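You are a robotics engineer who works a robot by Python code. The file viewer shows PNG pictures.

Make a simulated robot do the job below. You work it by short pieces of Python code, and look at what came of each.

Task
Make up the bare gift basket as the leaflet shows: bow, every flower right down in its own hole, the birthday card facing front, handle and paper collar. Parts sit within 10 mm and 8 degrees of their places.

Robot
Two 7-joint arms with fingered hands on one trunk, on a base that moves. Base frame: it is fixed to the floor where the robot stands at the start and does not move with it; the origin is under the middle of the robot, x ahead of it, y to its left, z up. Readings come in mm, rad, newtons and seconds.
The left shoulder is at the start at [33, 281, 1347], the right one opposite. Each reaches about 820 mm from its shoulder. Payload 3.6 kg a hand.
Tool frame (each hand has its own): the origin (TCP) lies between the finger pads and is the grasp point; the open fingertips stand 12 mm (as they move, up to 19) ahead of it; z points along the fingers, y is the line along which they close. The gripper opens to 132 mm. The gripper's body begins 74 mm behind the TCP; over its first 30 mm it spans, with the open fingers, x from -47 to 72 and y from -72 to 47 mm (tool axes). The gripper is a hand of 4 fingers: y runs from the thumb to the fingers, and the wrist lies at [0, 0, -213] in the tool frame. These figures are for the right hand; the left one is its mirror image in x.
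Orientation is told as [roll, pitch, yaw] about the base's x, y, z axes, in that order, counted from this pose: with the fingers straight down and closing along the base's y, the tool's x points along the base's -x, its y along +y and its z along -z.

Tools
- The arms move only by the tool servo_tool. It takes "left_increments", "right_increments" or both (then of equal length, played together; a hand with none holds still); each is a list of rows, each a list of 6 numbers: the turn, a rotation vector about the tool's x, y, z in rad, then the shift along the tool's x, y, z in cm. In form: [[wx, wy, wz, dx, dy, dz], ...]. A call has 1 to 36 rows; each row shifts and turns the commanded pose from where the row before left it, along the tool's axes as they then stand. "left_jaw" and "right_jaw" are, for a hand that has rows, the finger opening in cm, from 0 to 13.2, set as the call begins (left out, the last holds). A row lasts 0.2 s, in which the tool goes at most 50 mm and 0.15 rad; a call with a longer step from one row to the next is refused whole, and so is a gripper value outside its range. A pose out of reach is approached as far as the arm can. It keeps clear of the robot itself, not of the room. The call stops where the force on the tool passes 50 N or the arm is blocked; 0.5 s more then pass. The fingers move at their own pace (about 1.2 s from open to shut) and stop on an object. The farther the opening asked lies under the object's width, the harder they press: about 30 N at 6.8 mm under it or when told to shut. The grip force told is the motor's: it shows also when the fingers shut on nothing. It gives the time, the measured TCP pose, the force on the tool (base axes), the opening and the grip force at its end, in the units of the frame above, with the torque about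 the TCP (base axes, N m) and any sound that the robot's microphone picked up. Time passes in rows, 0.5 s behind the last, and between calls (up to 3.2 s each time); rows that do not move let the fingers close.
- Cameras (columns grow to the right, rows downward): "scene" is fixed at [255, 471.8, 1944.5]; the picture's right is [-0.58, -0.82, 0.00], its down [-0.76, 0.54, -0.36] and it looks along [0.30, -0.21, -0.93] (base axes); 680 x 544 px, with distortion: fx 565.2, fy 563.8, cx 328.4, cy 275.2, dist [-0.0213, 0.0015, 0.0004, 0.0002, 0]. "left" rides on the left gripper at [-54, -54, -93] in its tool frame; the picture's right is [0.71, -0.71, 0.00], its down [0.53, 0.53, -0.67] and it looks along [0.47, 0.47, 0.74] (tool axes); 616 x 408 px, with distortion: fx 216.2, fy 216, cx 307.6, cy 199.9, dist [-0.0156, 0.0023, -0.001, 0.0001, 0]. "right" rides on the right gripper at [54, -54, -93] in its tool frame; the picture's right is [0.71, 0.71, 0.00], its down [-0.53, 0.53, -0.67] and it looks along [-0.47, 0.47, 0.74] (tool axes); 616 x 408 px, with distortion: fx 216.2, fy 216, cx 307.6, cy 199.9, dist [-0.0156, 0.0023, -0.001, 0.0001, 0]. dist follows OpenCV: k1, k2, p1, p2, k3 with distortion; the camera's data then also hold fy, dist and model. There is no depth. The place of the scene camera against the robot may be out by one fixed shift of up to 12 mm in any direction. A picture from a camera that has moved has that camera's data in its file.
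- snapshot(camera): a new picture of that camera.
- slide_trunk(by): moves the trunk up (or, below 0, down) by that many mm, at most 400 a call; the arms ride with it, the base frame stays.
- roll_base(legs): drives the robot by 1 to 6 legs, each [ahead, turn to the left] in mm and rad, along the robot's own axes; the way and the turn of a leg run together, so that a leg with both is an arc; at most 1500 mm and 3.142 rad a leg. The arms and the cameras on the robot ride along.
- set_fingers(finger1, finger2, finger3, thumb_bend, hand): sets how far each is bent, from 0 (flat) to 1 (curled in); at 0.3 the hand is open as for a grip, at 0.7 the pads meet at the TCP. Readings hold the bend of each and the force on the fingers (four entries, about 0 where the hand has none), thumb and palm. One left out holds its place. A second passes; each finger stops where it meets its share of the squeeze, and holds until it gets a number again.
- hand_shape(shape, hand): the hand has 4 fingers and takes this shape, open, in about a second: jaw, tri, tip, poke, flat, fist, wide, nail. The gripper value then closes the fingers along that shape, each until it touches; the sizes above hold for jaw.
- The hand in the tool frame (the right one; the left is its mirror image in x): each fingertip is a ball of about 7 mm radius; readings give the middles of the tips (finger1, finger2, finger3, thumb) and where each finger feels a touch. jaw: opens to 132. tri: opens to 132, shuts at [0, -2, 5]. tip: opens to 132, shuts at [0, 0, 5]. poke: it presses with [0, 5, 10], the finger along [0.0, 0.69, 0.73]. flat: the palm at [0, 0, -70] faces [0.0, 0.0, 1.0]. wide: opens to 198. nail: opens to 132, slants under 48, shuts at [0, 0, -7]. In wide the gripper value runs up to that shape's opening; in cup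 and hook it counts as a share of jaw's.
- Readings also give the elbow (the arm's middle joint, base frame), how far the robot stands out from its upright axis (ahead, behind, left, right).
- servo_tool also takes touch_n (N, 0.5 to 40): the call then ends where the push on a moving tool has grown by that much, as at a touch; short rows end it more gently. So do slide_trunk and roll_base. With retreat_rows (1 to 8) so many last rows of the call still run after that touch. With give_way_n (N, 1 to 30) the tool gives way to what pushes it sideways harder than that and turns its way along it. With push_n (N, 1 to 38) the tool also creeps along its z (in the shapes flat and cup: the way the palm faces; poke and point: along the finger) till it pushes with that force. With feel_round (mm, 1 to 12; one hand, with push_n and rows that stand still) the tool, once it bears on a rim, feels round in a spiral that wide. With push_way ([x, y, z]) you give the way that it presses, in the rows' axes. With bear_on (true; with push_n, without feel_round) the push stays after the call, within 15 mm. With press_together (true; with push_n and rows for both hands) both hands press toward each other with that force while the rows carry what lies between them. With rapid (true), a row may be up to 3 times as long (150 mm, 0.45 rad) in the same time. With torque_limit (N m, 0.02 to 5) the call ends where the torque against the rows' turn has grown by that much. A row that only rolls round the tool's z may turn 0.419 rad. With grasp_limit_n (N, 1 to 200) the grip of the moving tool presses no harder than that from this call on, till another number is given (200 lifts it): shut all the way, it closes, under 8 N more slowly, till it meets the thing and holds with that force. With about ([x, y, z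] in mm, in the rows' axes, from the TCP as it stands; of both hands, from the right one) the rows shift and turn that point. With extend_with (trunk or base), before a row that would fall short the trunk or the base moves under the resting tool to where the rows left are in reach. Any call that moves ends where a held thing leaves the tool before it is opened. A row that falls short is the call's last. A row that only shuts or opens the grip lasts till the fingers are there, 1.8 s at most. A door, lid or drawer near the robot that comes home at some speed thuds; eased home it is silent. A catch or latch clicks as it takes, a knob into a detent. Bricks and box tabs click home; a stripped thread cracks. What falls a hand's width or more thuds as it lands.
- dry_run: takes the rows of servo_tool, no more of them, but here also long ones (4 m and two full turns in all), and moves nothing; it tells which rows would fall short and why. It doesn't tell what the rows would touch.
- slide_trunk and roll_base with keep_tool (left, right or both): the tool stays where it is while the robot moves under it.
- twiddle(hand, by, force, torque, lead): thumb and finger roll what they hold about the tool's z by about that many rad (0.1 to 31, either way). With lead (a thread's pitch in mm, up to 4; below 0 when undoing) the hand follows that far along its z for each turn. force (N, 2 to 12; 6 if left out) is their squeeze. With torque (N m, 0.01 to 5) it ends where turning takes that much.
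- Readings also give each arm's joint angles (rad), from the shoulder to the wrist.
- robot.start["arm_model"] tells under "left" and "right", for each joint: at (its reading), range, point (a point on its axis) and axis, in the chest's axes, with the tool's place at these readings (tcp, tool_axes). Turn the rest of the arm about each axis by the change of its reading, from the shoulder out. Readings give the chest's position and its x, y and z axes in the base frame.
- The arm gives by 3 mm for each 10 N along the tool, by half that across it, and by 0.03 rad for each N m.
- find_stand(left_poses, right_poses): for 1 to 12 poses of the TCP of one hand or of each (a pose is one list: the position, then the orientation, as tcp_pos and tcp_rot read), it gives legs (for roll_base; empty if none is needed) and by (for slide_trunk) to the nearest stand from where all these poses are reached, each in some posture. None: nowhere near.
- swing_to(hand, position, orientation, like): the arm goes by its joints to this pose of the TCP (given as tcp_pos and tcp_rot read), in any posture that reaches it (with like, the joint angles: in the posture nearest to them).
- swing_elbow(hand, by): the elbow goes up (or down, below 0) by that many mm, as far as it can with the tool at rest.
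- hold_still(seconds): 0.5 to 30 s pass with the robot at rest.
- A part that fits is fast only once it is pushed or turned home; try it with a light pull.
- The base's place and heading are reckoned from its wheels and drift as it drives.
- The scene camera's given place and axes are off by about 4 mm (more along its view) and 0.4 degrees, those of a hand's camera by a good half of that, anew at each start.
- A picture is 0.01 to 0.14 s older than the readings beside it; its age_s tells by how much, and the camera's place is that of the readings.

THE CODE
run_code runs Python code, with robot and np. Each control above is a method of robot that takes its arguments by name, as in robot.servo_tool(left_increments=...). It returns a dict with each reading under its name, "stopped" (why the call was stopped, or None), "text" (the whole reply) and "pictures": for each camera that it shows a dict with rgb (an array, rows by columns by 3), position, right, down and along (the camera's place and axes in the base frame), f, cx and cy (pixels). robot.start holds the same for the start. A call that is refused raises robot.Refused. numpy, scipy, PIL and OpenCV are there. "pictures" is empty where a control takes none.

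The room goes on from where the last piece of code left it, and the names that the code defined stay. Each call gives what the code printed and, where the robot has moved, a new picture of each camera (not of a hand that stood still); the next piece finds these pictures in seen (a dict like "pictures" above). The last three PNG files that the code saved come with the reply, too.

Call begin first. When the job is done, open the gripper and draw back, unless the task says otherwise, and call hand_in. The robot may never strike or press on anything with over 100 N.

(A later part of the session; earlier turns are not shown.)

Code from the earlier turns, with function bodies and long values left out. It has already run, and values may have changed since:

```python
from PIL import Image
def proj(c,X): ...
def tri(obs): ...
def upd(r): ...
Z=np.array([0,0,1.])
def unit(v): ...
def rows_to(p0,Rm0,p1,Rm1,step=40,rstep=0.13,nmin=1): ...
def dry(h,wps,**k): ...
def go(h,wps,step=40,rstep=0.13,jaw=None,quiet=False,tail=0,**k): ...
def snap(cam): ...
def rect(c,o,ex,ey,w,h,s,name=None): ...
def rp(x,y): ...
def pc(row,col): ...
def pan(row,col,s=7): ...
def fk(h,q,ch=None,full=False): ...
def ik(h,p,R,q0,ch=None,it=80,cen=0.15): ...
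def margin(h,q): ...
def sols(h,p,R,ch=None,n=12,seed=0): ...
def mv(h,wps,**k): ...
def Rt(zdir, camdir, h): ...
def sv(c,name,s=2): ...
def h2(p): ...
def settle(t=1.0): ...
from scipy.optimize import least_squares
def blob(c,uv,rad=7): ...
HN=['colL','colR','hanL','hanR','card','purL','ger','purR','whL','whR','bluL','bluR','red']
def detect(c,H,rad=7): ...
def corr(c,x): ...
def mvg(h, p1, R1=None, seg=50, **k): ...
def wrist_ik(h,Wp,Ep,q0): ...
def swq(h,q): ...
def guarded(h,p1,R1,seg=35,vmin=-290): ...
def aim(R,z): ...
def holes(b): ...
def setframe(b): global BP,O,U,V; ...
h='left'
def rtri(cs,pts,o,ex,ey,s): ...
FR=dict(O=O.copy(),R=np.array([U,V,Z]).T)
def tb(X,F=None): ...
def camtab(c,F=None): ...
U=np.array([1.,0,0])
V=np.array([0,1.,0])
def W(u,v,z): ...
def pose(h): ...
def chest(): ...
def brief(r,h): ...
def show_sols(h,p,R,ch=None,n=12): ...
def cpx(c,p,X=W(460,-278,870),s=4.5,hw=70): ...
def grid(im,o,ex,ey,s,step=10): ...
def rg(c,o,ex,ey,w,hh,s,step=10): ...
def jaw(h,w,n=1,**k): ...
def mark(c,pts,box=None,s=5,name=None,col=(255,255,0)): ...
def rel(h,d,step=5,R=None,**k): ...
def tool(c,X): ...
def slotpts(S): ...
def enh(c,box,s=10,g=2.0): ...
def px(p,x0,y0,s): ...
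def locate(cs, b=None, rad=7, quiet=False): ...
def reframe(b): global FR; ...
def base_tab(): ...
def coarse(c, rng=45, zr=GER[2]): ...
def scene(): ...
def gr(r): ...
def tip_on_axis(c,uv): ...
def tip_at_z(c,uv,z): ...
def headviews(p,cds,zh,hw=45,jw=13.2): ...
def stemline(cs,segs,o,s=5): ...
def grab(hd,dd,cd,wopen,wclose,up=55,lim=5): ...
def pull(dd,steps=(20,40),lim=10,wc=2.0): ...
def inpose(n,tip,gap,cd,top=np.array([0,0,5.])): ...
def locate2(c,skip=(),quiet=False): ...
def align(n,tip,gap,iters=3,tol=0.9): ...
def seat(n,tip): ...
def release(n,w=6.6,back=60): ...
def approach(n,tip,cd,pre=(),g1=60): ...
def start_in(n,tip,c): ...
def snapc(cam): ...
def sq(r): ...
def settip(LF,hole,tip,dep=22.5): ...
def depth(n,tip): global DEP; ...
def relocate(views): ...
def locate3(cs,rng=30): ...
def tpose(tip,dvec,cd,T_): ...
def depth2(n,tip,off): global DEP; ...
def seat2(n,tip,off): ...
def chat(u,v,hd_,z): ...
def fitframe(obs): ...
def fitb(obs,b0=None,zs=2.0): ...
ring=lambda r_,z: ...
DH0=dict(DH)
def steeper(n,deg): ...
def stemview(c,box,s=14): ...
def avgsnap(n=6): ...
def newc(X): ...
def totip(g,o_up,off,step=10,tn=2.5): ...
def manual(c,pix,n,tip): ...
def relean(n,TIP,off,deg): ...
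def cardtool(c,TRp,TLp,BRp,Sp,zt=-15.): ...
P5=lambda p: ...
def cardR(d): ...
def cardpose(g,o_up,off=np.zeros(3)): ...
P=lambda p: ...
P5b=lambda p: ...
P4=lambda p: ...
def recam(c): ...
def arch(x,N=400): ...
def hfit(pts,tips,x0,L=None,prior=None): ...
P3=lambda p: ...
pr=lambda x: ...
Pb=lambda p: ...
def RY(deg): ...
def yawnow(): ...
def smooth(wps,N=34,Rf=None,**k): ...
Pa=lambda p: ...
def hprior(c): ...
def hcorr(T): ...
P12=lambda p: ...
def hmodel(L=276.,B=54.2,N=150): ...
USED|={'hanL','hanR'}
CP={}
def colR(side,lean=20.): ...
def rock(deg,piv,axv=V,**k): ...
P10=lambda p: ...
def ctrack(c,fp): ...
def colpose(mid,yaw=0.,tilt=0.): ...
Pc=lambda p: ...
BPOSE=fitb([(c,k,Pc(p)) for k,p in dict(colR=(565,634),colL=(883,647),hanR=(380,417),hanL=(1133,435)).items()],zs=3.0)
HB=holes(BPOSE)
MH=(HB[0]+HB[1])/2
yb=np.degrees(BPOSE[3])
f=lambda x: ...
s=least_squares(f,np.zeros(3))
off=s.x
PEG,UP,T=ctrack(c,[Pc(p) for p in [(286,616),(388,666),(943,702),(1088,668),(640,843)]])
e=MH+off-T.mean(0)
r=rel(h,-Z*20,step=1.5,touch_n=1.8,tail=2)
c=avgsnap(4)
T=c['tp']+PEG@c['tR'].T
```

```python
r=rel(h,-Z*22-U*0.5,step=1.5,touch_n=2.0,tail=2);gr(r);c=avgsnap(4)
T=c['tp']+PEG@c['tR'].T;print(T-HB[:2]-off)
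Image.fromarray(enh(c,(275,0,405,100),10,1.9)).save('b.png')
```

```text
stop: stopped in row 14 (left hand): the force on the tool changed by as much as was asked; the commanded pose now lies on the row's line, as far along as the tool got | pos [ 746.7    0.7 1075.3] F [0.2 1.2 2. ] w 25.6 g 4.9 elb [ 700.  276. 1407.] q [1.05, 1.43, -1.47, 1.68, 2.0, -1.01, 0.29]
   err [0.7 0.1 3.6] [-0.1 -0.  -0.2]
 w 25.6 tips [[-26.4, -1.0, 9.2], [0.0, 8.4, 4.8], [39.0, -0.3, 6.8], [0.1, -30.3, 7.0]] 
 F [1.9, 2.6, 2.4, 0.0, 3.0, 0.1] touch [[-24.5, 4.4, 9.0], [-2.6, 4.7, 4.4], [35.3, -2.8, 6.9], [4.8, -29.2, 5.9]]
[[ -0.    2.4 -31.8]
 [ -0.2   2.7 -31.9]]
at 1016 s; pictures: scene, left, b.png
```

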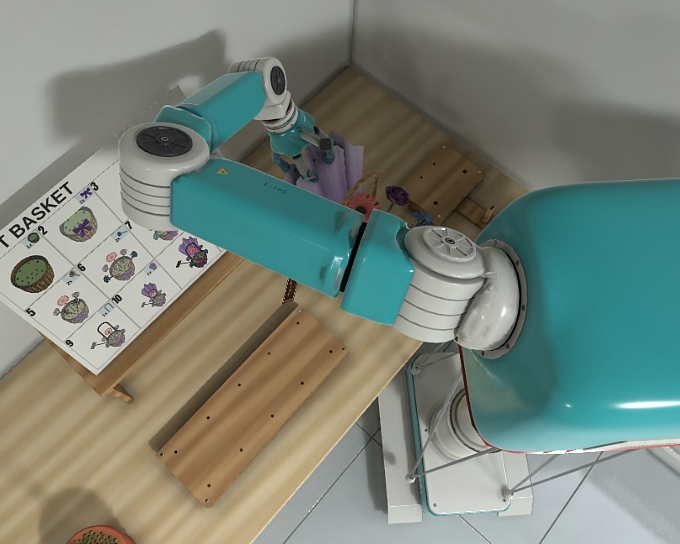

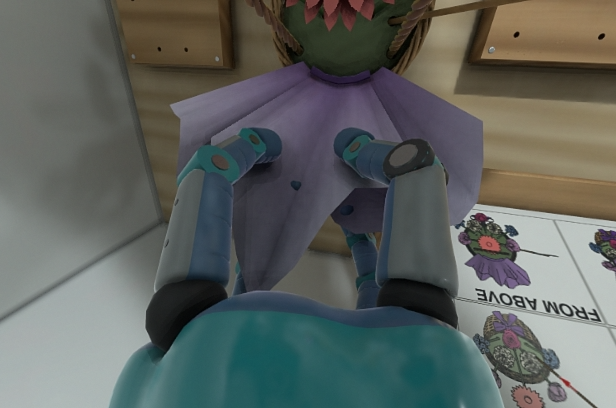

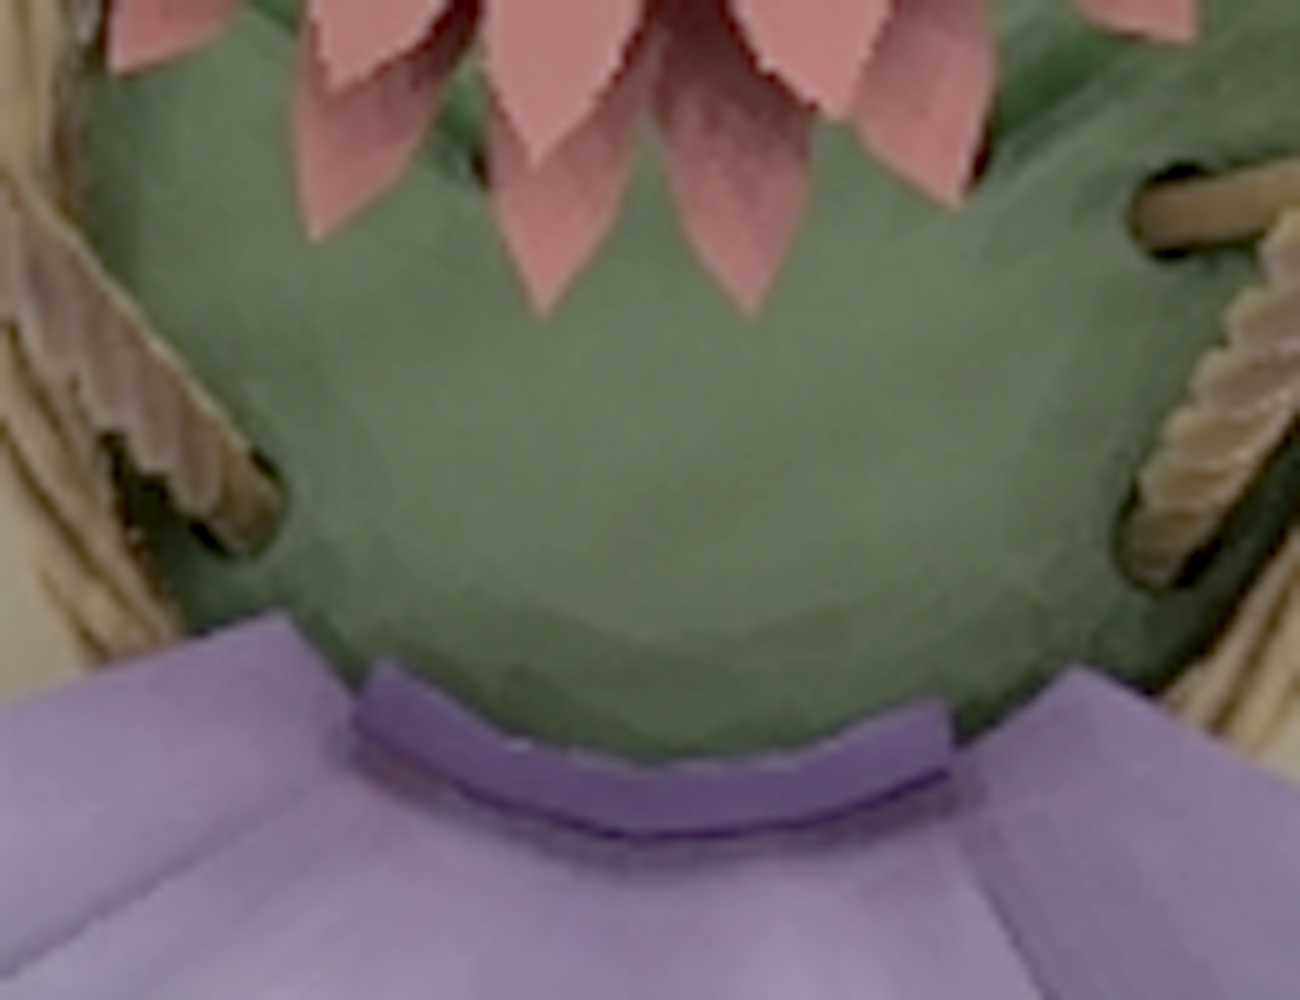

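```python
r=rel(h,Z*0.7,step=1,quiet=True,tail=2)
piv=MH+off-Z*15;p_seat=pose(h)
for i in range(6):
    r=rock(0.9,piv,touch_n=2.5);F=np.array(r['left_wrist_force'])@FR['R'];print(i+1,pose(h)[0],F,r['left_finger forces'],r['stopped'])
    if F[0]<-0.9 or r['stopped']: break
gr(r);c=avgsnap(3);Image.fromarray(enh(c,(275,0,405,100),10,1.9)).save('b.png')
```

```text
1 [ 750.9   -0.  1074.1] [ 0.4  0.4 -0.8] [1.5, 2.8, 2.4, 0.0, 3.4, 0.0] None
2 [ 753.6   -0.7 1074.5] [-0.9  0.5  0.9] [1.1, 3.1, 2.2, 0.0, 4.2, 0.0] None
 w 25.6 tips [[-26.4, -1.0, 9.2], [0.0, 8.4, 4.8], [40.0, 0.3, 7.3], [0.1, -30.3, 7.0]] 
 F [1.1, 3.1, 2.2, 0.0, 4.2, 0.0] touch [[-22.5, 4.1, 9.0], [-2.9, 3.8, 4.1], [35.4, -1.8, 6.8], [3.5, -29.3, 5.4]]
at 1019 s; pictures: scene, left, b.png
```

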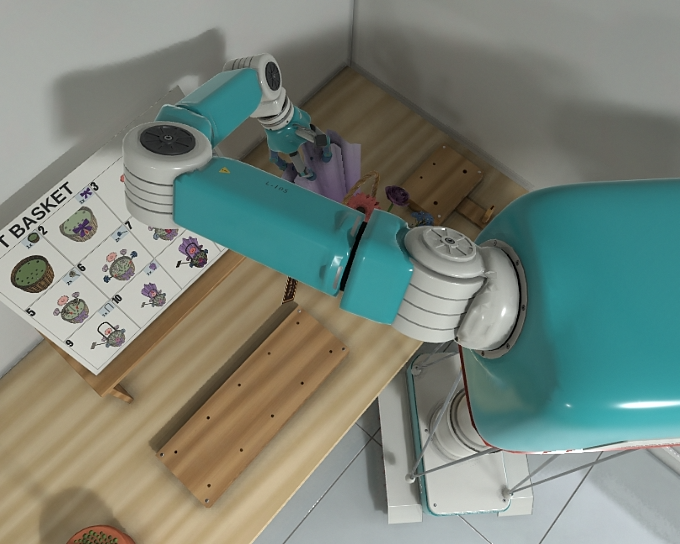

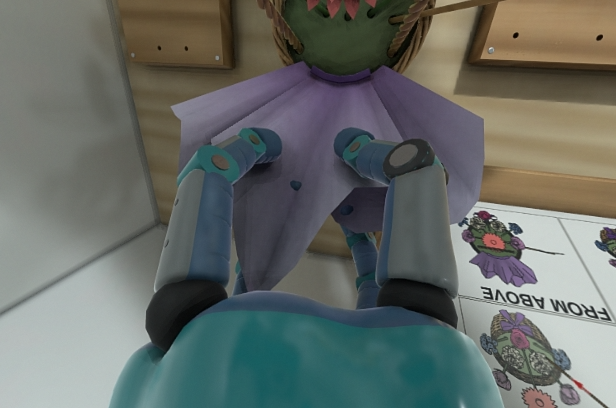

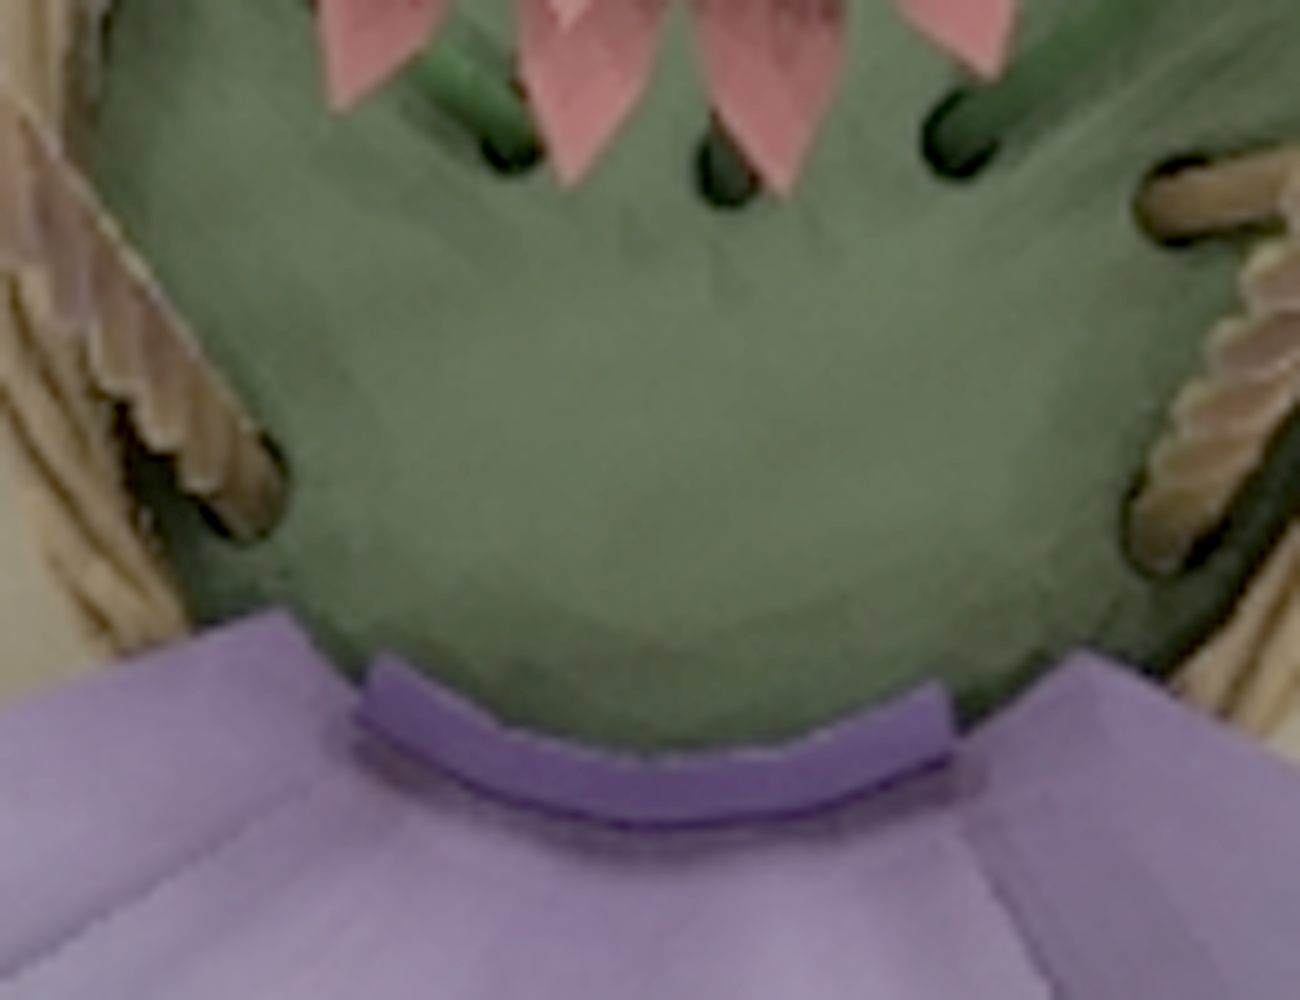

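```python
r=rock(-0.3,piv)
r=jaw(h,11.0,7);brief(r,h);gr(r);ca=avgsnap(2)
p,R=pose(h);r=rel(h,-R[:,2]*115,step=6,touch_n=2.5,tail=2);settle(1.0);c=avgsnap(3);USED|={'colL','colR'}
sv(ca,'a.png');sv(c,'b.png')
```

```text
stop: None | pos [ 753.5   -1.3 1073.9] F [-0.1 -0.4 -0.3] w 111.2 g 0.1 elb [ 701.  276. 1406.] q [1.04, 1.4, -1.46, 1.63, 2.04, -1.04, 0.25]
 w 111.2 tips [[-61.5, -0.3, 5.1], [0.3, 60.9, 5.8], [61.5, -0.8, 6.1], [0.2, -62.5, 5.0]] 
 F [0.0, 0.0, 0.1, 0.1, 0.0, 0.0] touch None
stop: None | pos [ 789.8   23.6 1179.2] F [-0.5  0.2 -0.3] w 111.2 g 0.1 elb [ 690.  294. 1446.] q [1.16, 1.54, -1.35, 1.58, 2.13, -1.31, 0.2]
   err [-0.1  1.2 -1.2] [-0.1 -0.1  0.2]
at 1029 s; pictures: scene, left, a.png, b.png
```

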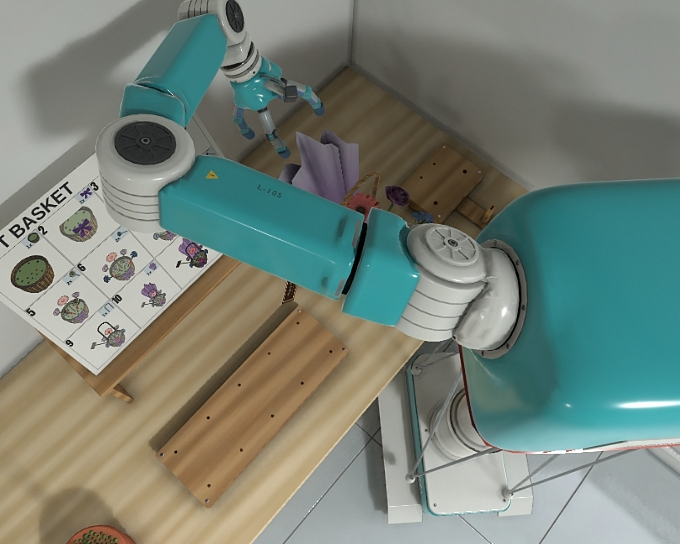

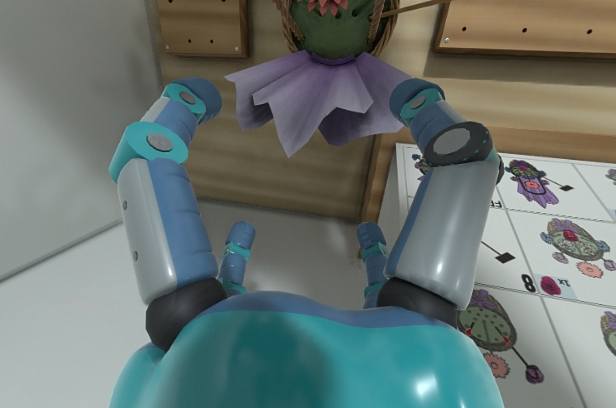

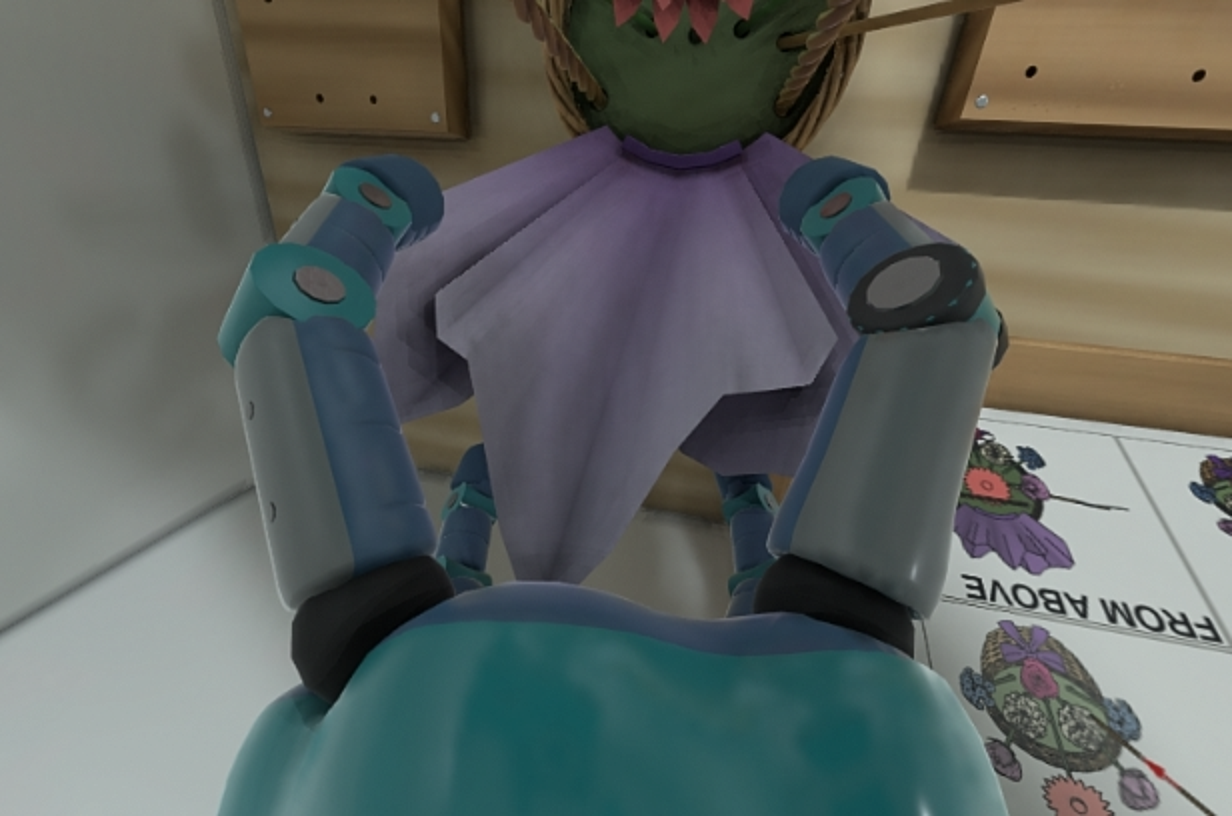

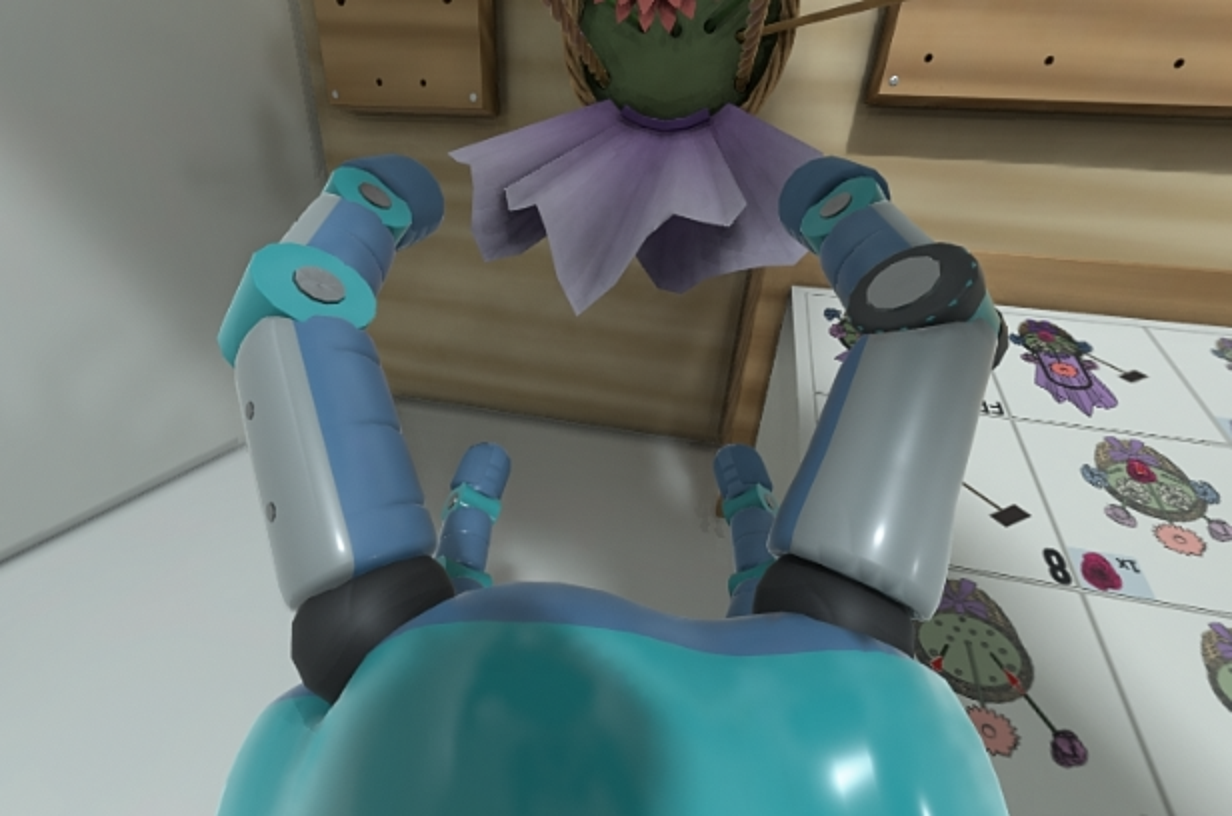

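```python
r=mv(h,[(W(770,-20,1205),None),(W(640,-130,1200),Rt(-Z,-U,h))],step=25,jaw=13.2,quiet=True)
w=[(W(600,-20,1195),Rt(unit(W(-0.1,0.1,-1)),-U,h))]
t=dry(h,w)['text'];print(t[:300])
if 'every row' in t:
    r=mv(h,w,step=25,tail=1);settle(0.7);f1=avgsnap(3);sv(f1,'a.png')
r=mv(h,[(W(590,-170,1190),Rt(-Z,-U,h)),(W(560,-200,1130),Rt(unit(W(0,-0.05,-1)),-V-U*0.3,h))],step=25,tail=1);settle(0.7);f2=avgsnap(3);sv(f2,'b.png')
```

```text
every row is in reach
left fingertips at the last pose, as now bent (base frame): [[548.0, 41.0, 1191.0], [649.0, 61.0, 1180.0], [630.0, 162.0, 1191.0], [529.0, 142.0, 1201.0]]
stop: None | pos [ 600.7  -17.7 1195.2] F [ 0.   0.  -0.1] w 131.6 g 0.1 elb [ 707.  225. 1477.] q [1.48, 1.36, -1.48, 2.28, 1.78, -1.38, 1.18]
   err [0.7 2.3 0.2] [ 0.  -0.2 -0. ]
stop: None | pos [ 560.  -201.1 1131.2] F [-0.5  0.2  0.2] w 131.6 g 0.0 elb [ 694.   55. 1422.] q [1.48, 0.77, -1.53, 1.88, 1.51, -1.26, 2.69]
   err [-0.  -1.1  1.2] [-0.1 -0.1  0.1]
at 1038 s; pictures: scene, left, a.png, b.png
```

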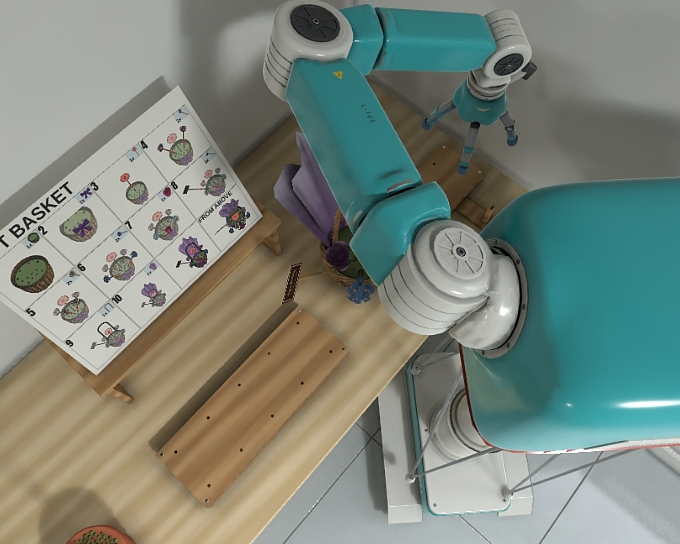

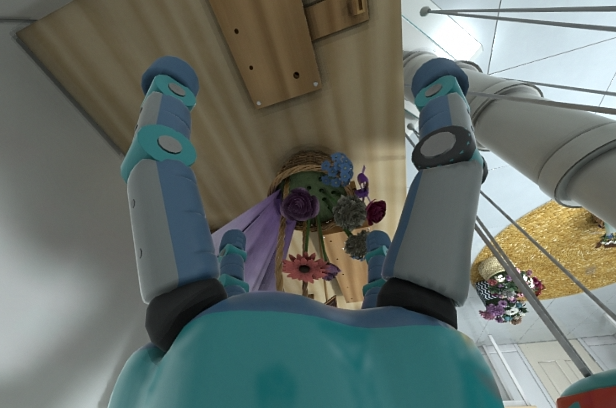

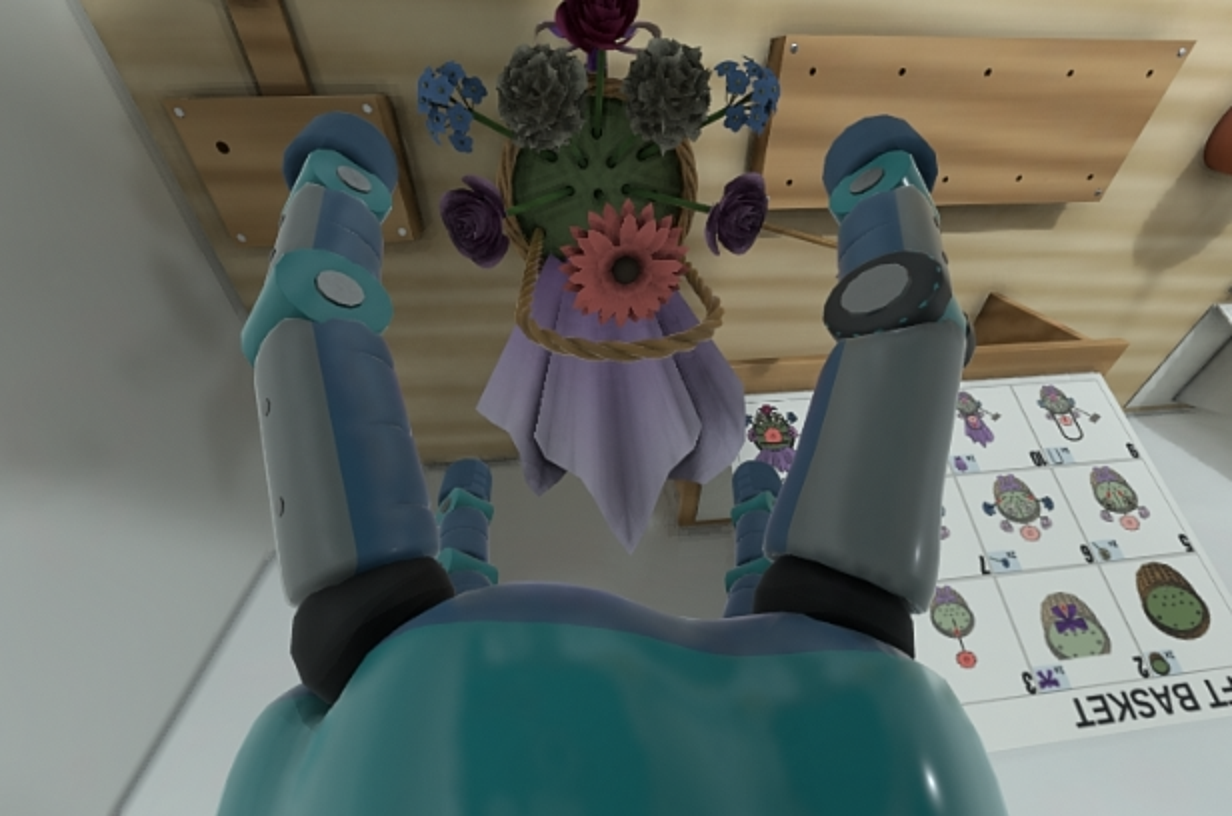

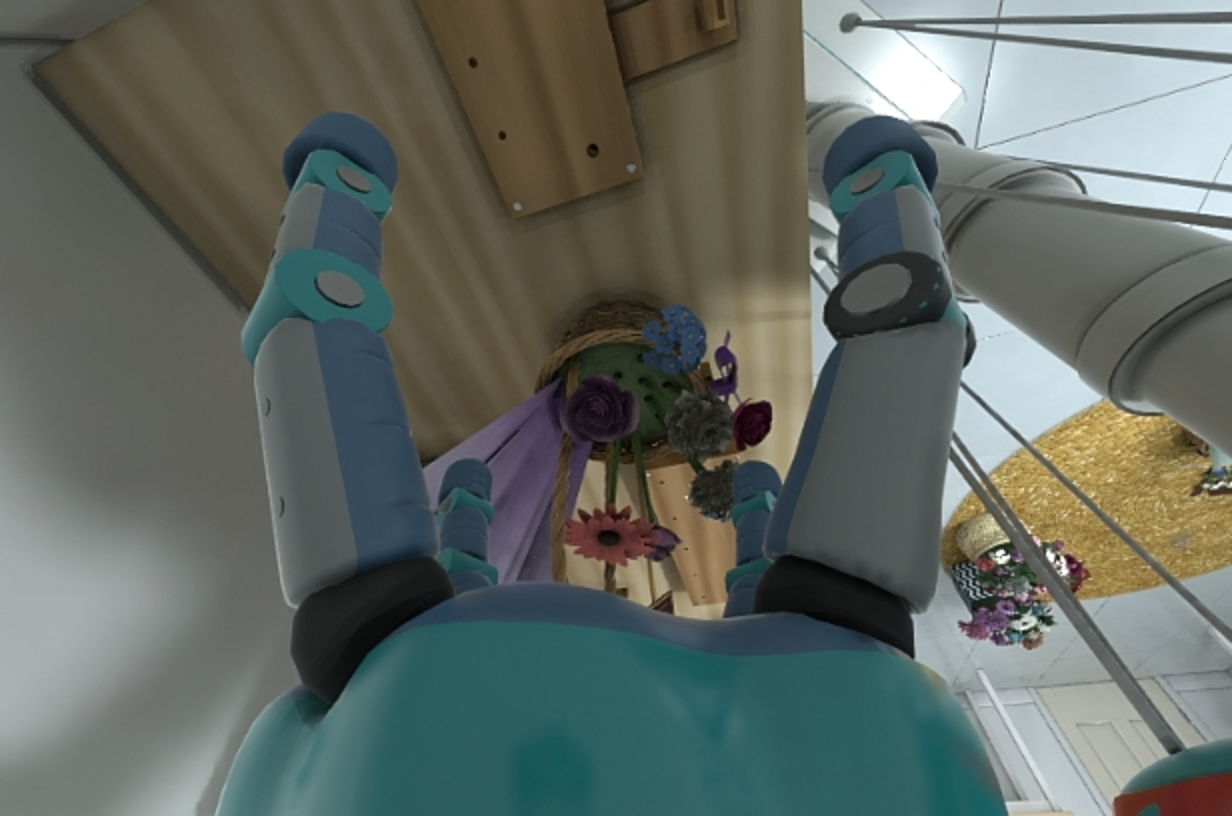

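```python
Bf=fitb([(f1,k,h2(p)) for k,p in dict(ger=(597,194),purL=(626,190),purR=(569,190),whL=(612,162),whR=(581,162),red=(596,133),bluL=(642,155),bluR=(551,157)).items()]);Hf=holes(Bf)
hp=dict(ger=((626,270),(609,538)),purR=((472,222),(596,406)),purL=((740,213),(660,543)),whR=((541,96),(699,424)),whL=((668,92),(716,490)),bluR=((447,98),(674,338)),red=((597,14),(755,423)))
for k,(p,q) in hp.items():
    X,res=tri([(f1,h2(p)),(f2,h2(q))]);e=X-Hf[HN.index(k)];d0=DH0[k];tip=-d0*32/d0[2]
    print(k,X,'out %.1f'%(e@d0),'lean error %.1f deg'%np.degrees(np.arccos(unit(e-tip)@d0)),res)
print('collar peak',tri([(f1,h2((630,552))),(c,h2((578,315)))]),Hf[:2].mean(0),'stand:',CP['peak']-W(642,-270,828))
r=mv(h,[(W(560,-170,1185),Rt(-Z,-U,h))],step=25,tail=1)
```

```text
basket [10.3 16.4  0.2] yaw 0.01 res 2.2 0.7
ger [ 626.4    5.1 1037.1] out 164.4 lean error 4.0 deg [0.5 0.5]
purR [606.9 -89.9 995.6] out 138.1 lean error 3.1 deg [1.1 1.1]
purL [604.1  87.5 994.4] out 137.0 lean error 3.1 deg [0.5 0.5]
whR [541.1 -39.9 981. ] out 121.4 lean error 1.6 deg [1.5 1.5]
whL [539.7  35.  986. ] out 126.0 lean error 0.4 deg [2. 2.]
bluR [ 543.7 -100.8  950.5] out 106.2 lean error 2.9 deg [2.8 2.8]
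red [499.1  -4.2 955.2] out 106.4 lean error 1.2 deg [0.9 0.9]
collar peak (array([ 781.9,   -0.9, 1127.2]), array([0.2, 0.2])) [675.7  -1.1 872.7] stand: [107.9   0.  261.3]
stop: None | pos [ 559.6 -170.8 1183.7] F [ 0.  -0.4  0.2] w 131.6 g 0.0 elb [ 700.   77. 1456.] q [1.57, 0.87, -1.48, 1.99, 1.65, -1.35, 1.41]
   err [-0.4 -0.8 -1.3] [-0.  0.  0.]
at 1040 s; pictures: scene, left
```

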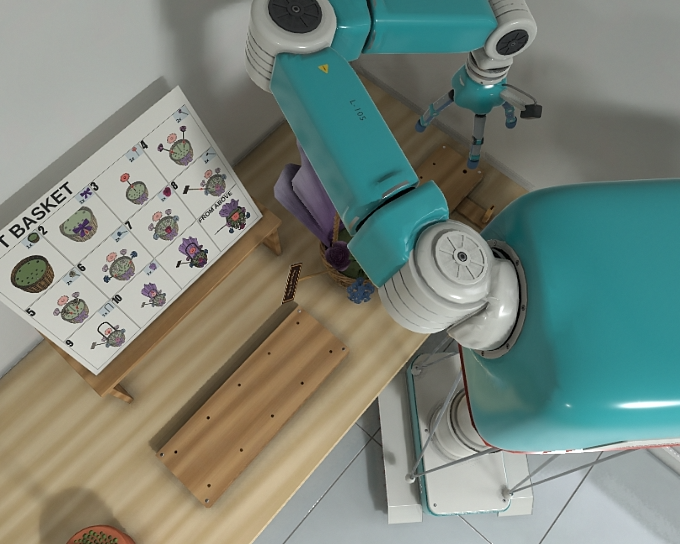

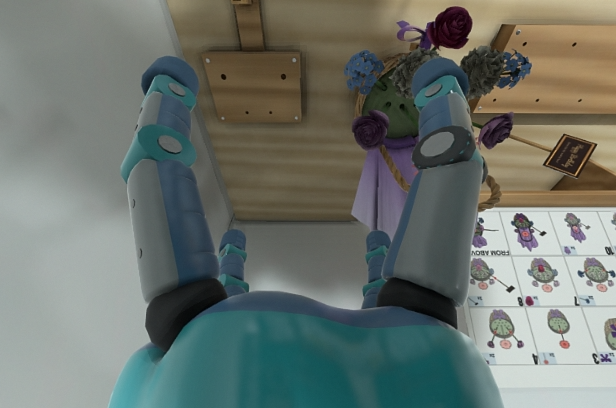

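```python
r=upd(robot.roll_base(legs=[[-150,0],[0,0.33]]));brief(r,h);print(base_tab())
w=[(W(450,60,1140),Rt(unit(W(0.0,0,-1)),-U,h)),(W(450,60,1060),Rt(unit(W(0.25,0,-1)),-U,h))]
t=dry(h,w)['text'];print(t[:300])
if 'every row' in t:
    r=mv(h,w,step=25,tail=1);settle(0.7);f3=avgsnap(3)
    Image.fromarray(f3['rgb'][::-1,::-1]).resize((1232,816),Image.BICUBIC).save('a.png')
```

```text
stop: None | pos [ 489.2   61.4 1183.7] F [-0.2 -0.5  0.1] w 131.6 g 0.0 elb [ 538.  341. 1457.] q [1.57, 0.87, -1.48, 1.98, 1.66, -1.36, 1.4]
(array([72.4, 95.5]), np.float64(-24.509803607258917))
every row is in reach
left fingertips at the last pose, as now bent (base frame): [[389.0, 92.0, 1044.0], [487.0, 111.0, 1068.0], [468.0, 212.0, 1069.0], [370.0, 193.0, 1044.0]]
stop: None | pos [ 450.4   61.2 1061.7] F [0.6 0.6 0.7] w 131.6 g 0.0 elb [ 536.  289. 1385.] q [1.42, 0.64, -1.71, 2.1, 1.09, -1.34, 1.5]
   err [0.4 1.2 1.7] [-0.1 -0.1  0. ]
at 1046 s; pictures: scene, right, left, a.png
```

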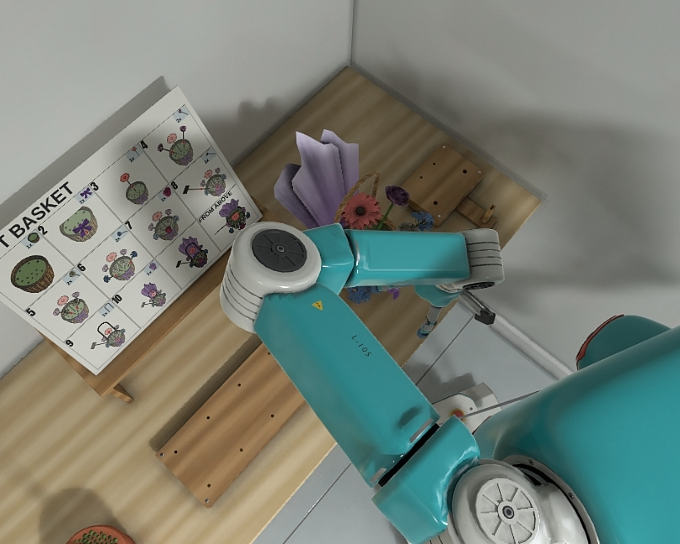

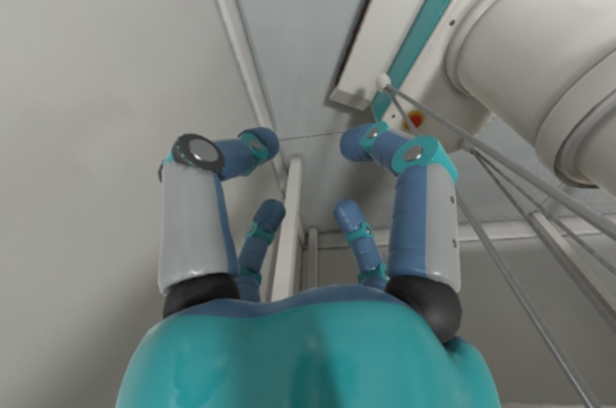

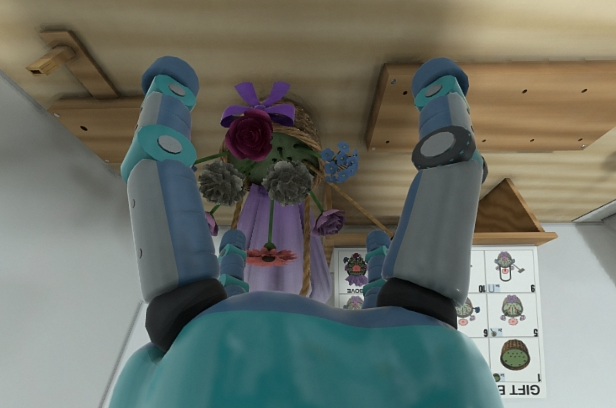

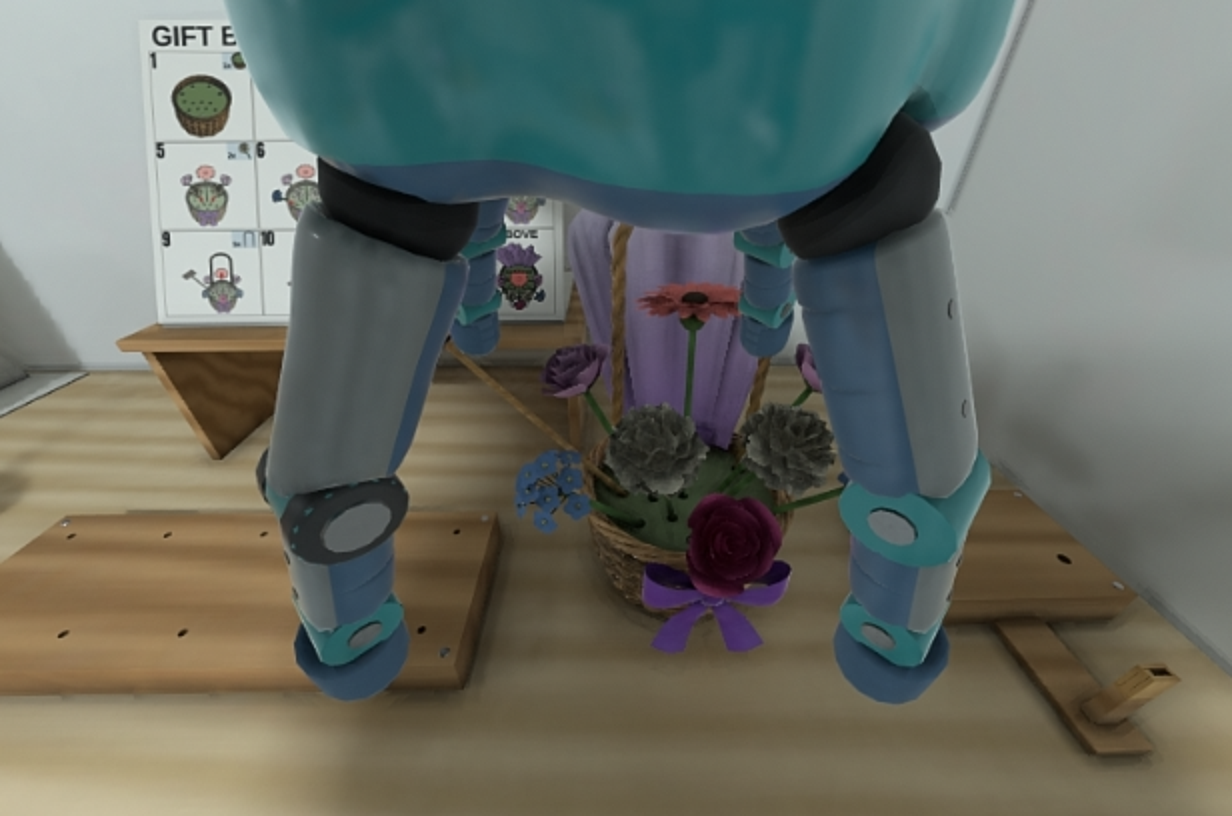

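```python
r=mv(h,[(W(450,120,1110),Rt(-Z,-U,h)),(W(500,185,1120),Rt(-Z,-U,h))],step=25,tail=1);settle(0.7);g1=avgsnap(3)
r=mv(h,[(W(600,260,1130),Rt(-Z,V,h))],step=25,tail=1);settle(0.7);g2=avgsnap(3)
Image.fromarray(np.hstack([enh(g1,(230,150,380,290),6,1.3),enh(g2,(270,120,390,260),6,1.3)])).save('a.png');sv(g1,'b.png');sv(g2,'c.png')
```

```text
stop: None | pos [ 498.2  185.3 1120.3] F [-0.6  0.2 -0.1] w 131.6 g 0.1 elb [ 517.  449. 1446.] q [1.44, 1.2, -1.66, 2.22, 1.46, -1.19, 0.96]
   err [-1.8  0.3  0.3] [0.3 0.  0.2]
stop: None | pos [ 602.1  258.7 1129.3] F [-0.   0.5  0.1] w 131.6 g 0.0 elb [ 489.  501. 1458.] q [1.41, 1.39, -1.66, 1.94, 1.63, -1.15, -1.13]
   err [ 2.1 -1.3 -0.7] [-0.6  0.  -0.3]
at 1053 s; pictures: scene, left, a.png, b.png, c.png
```

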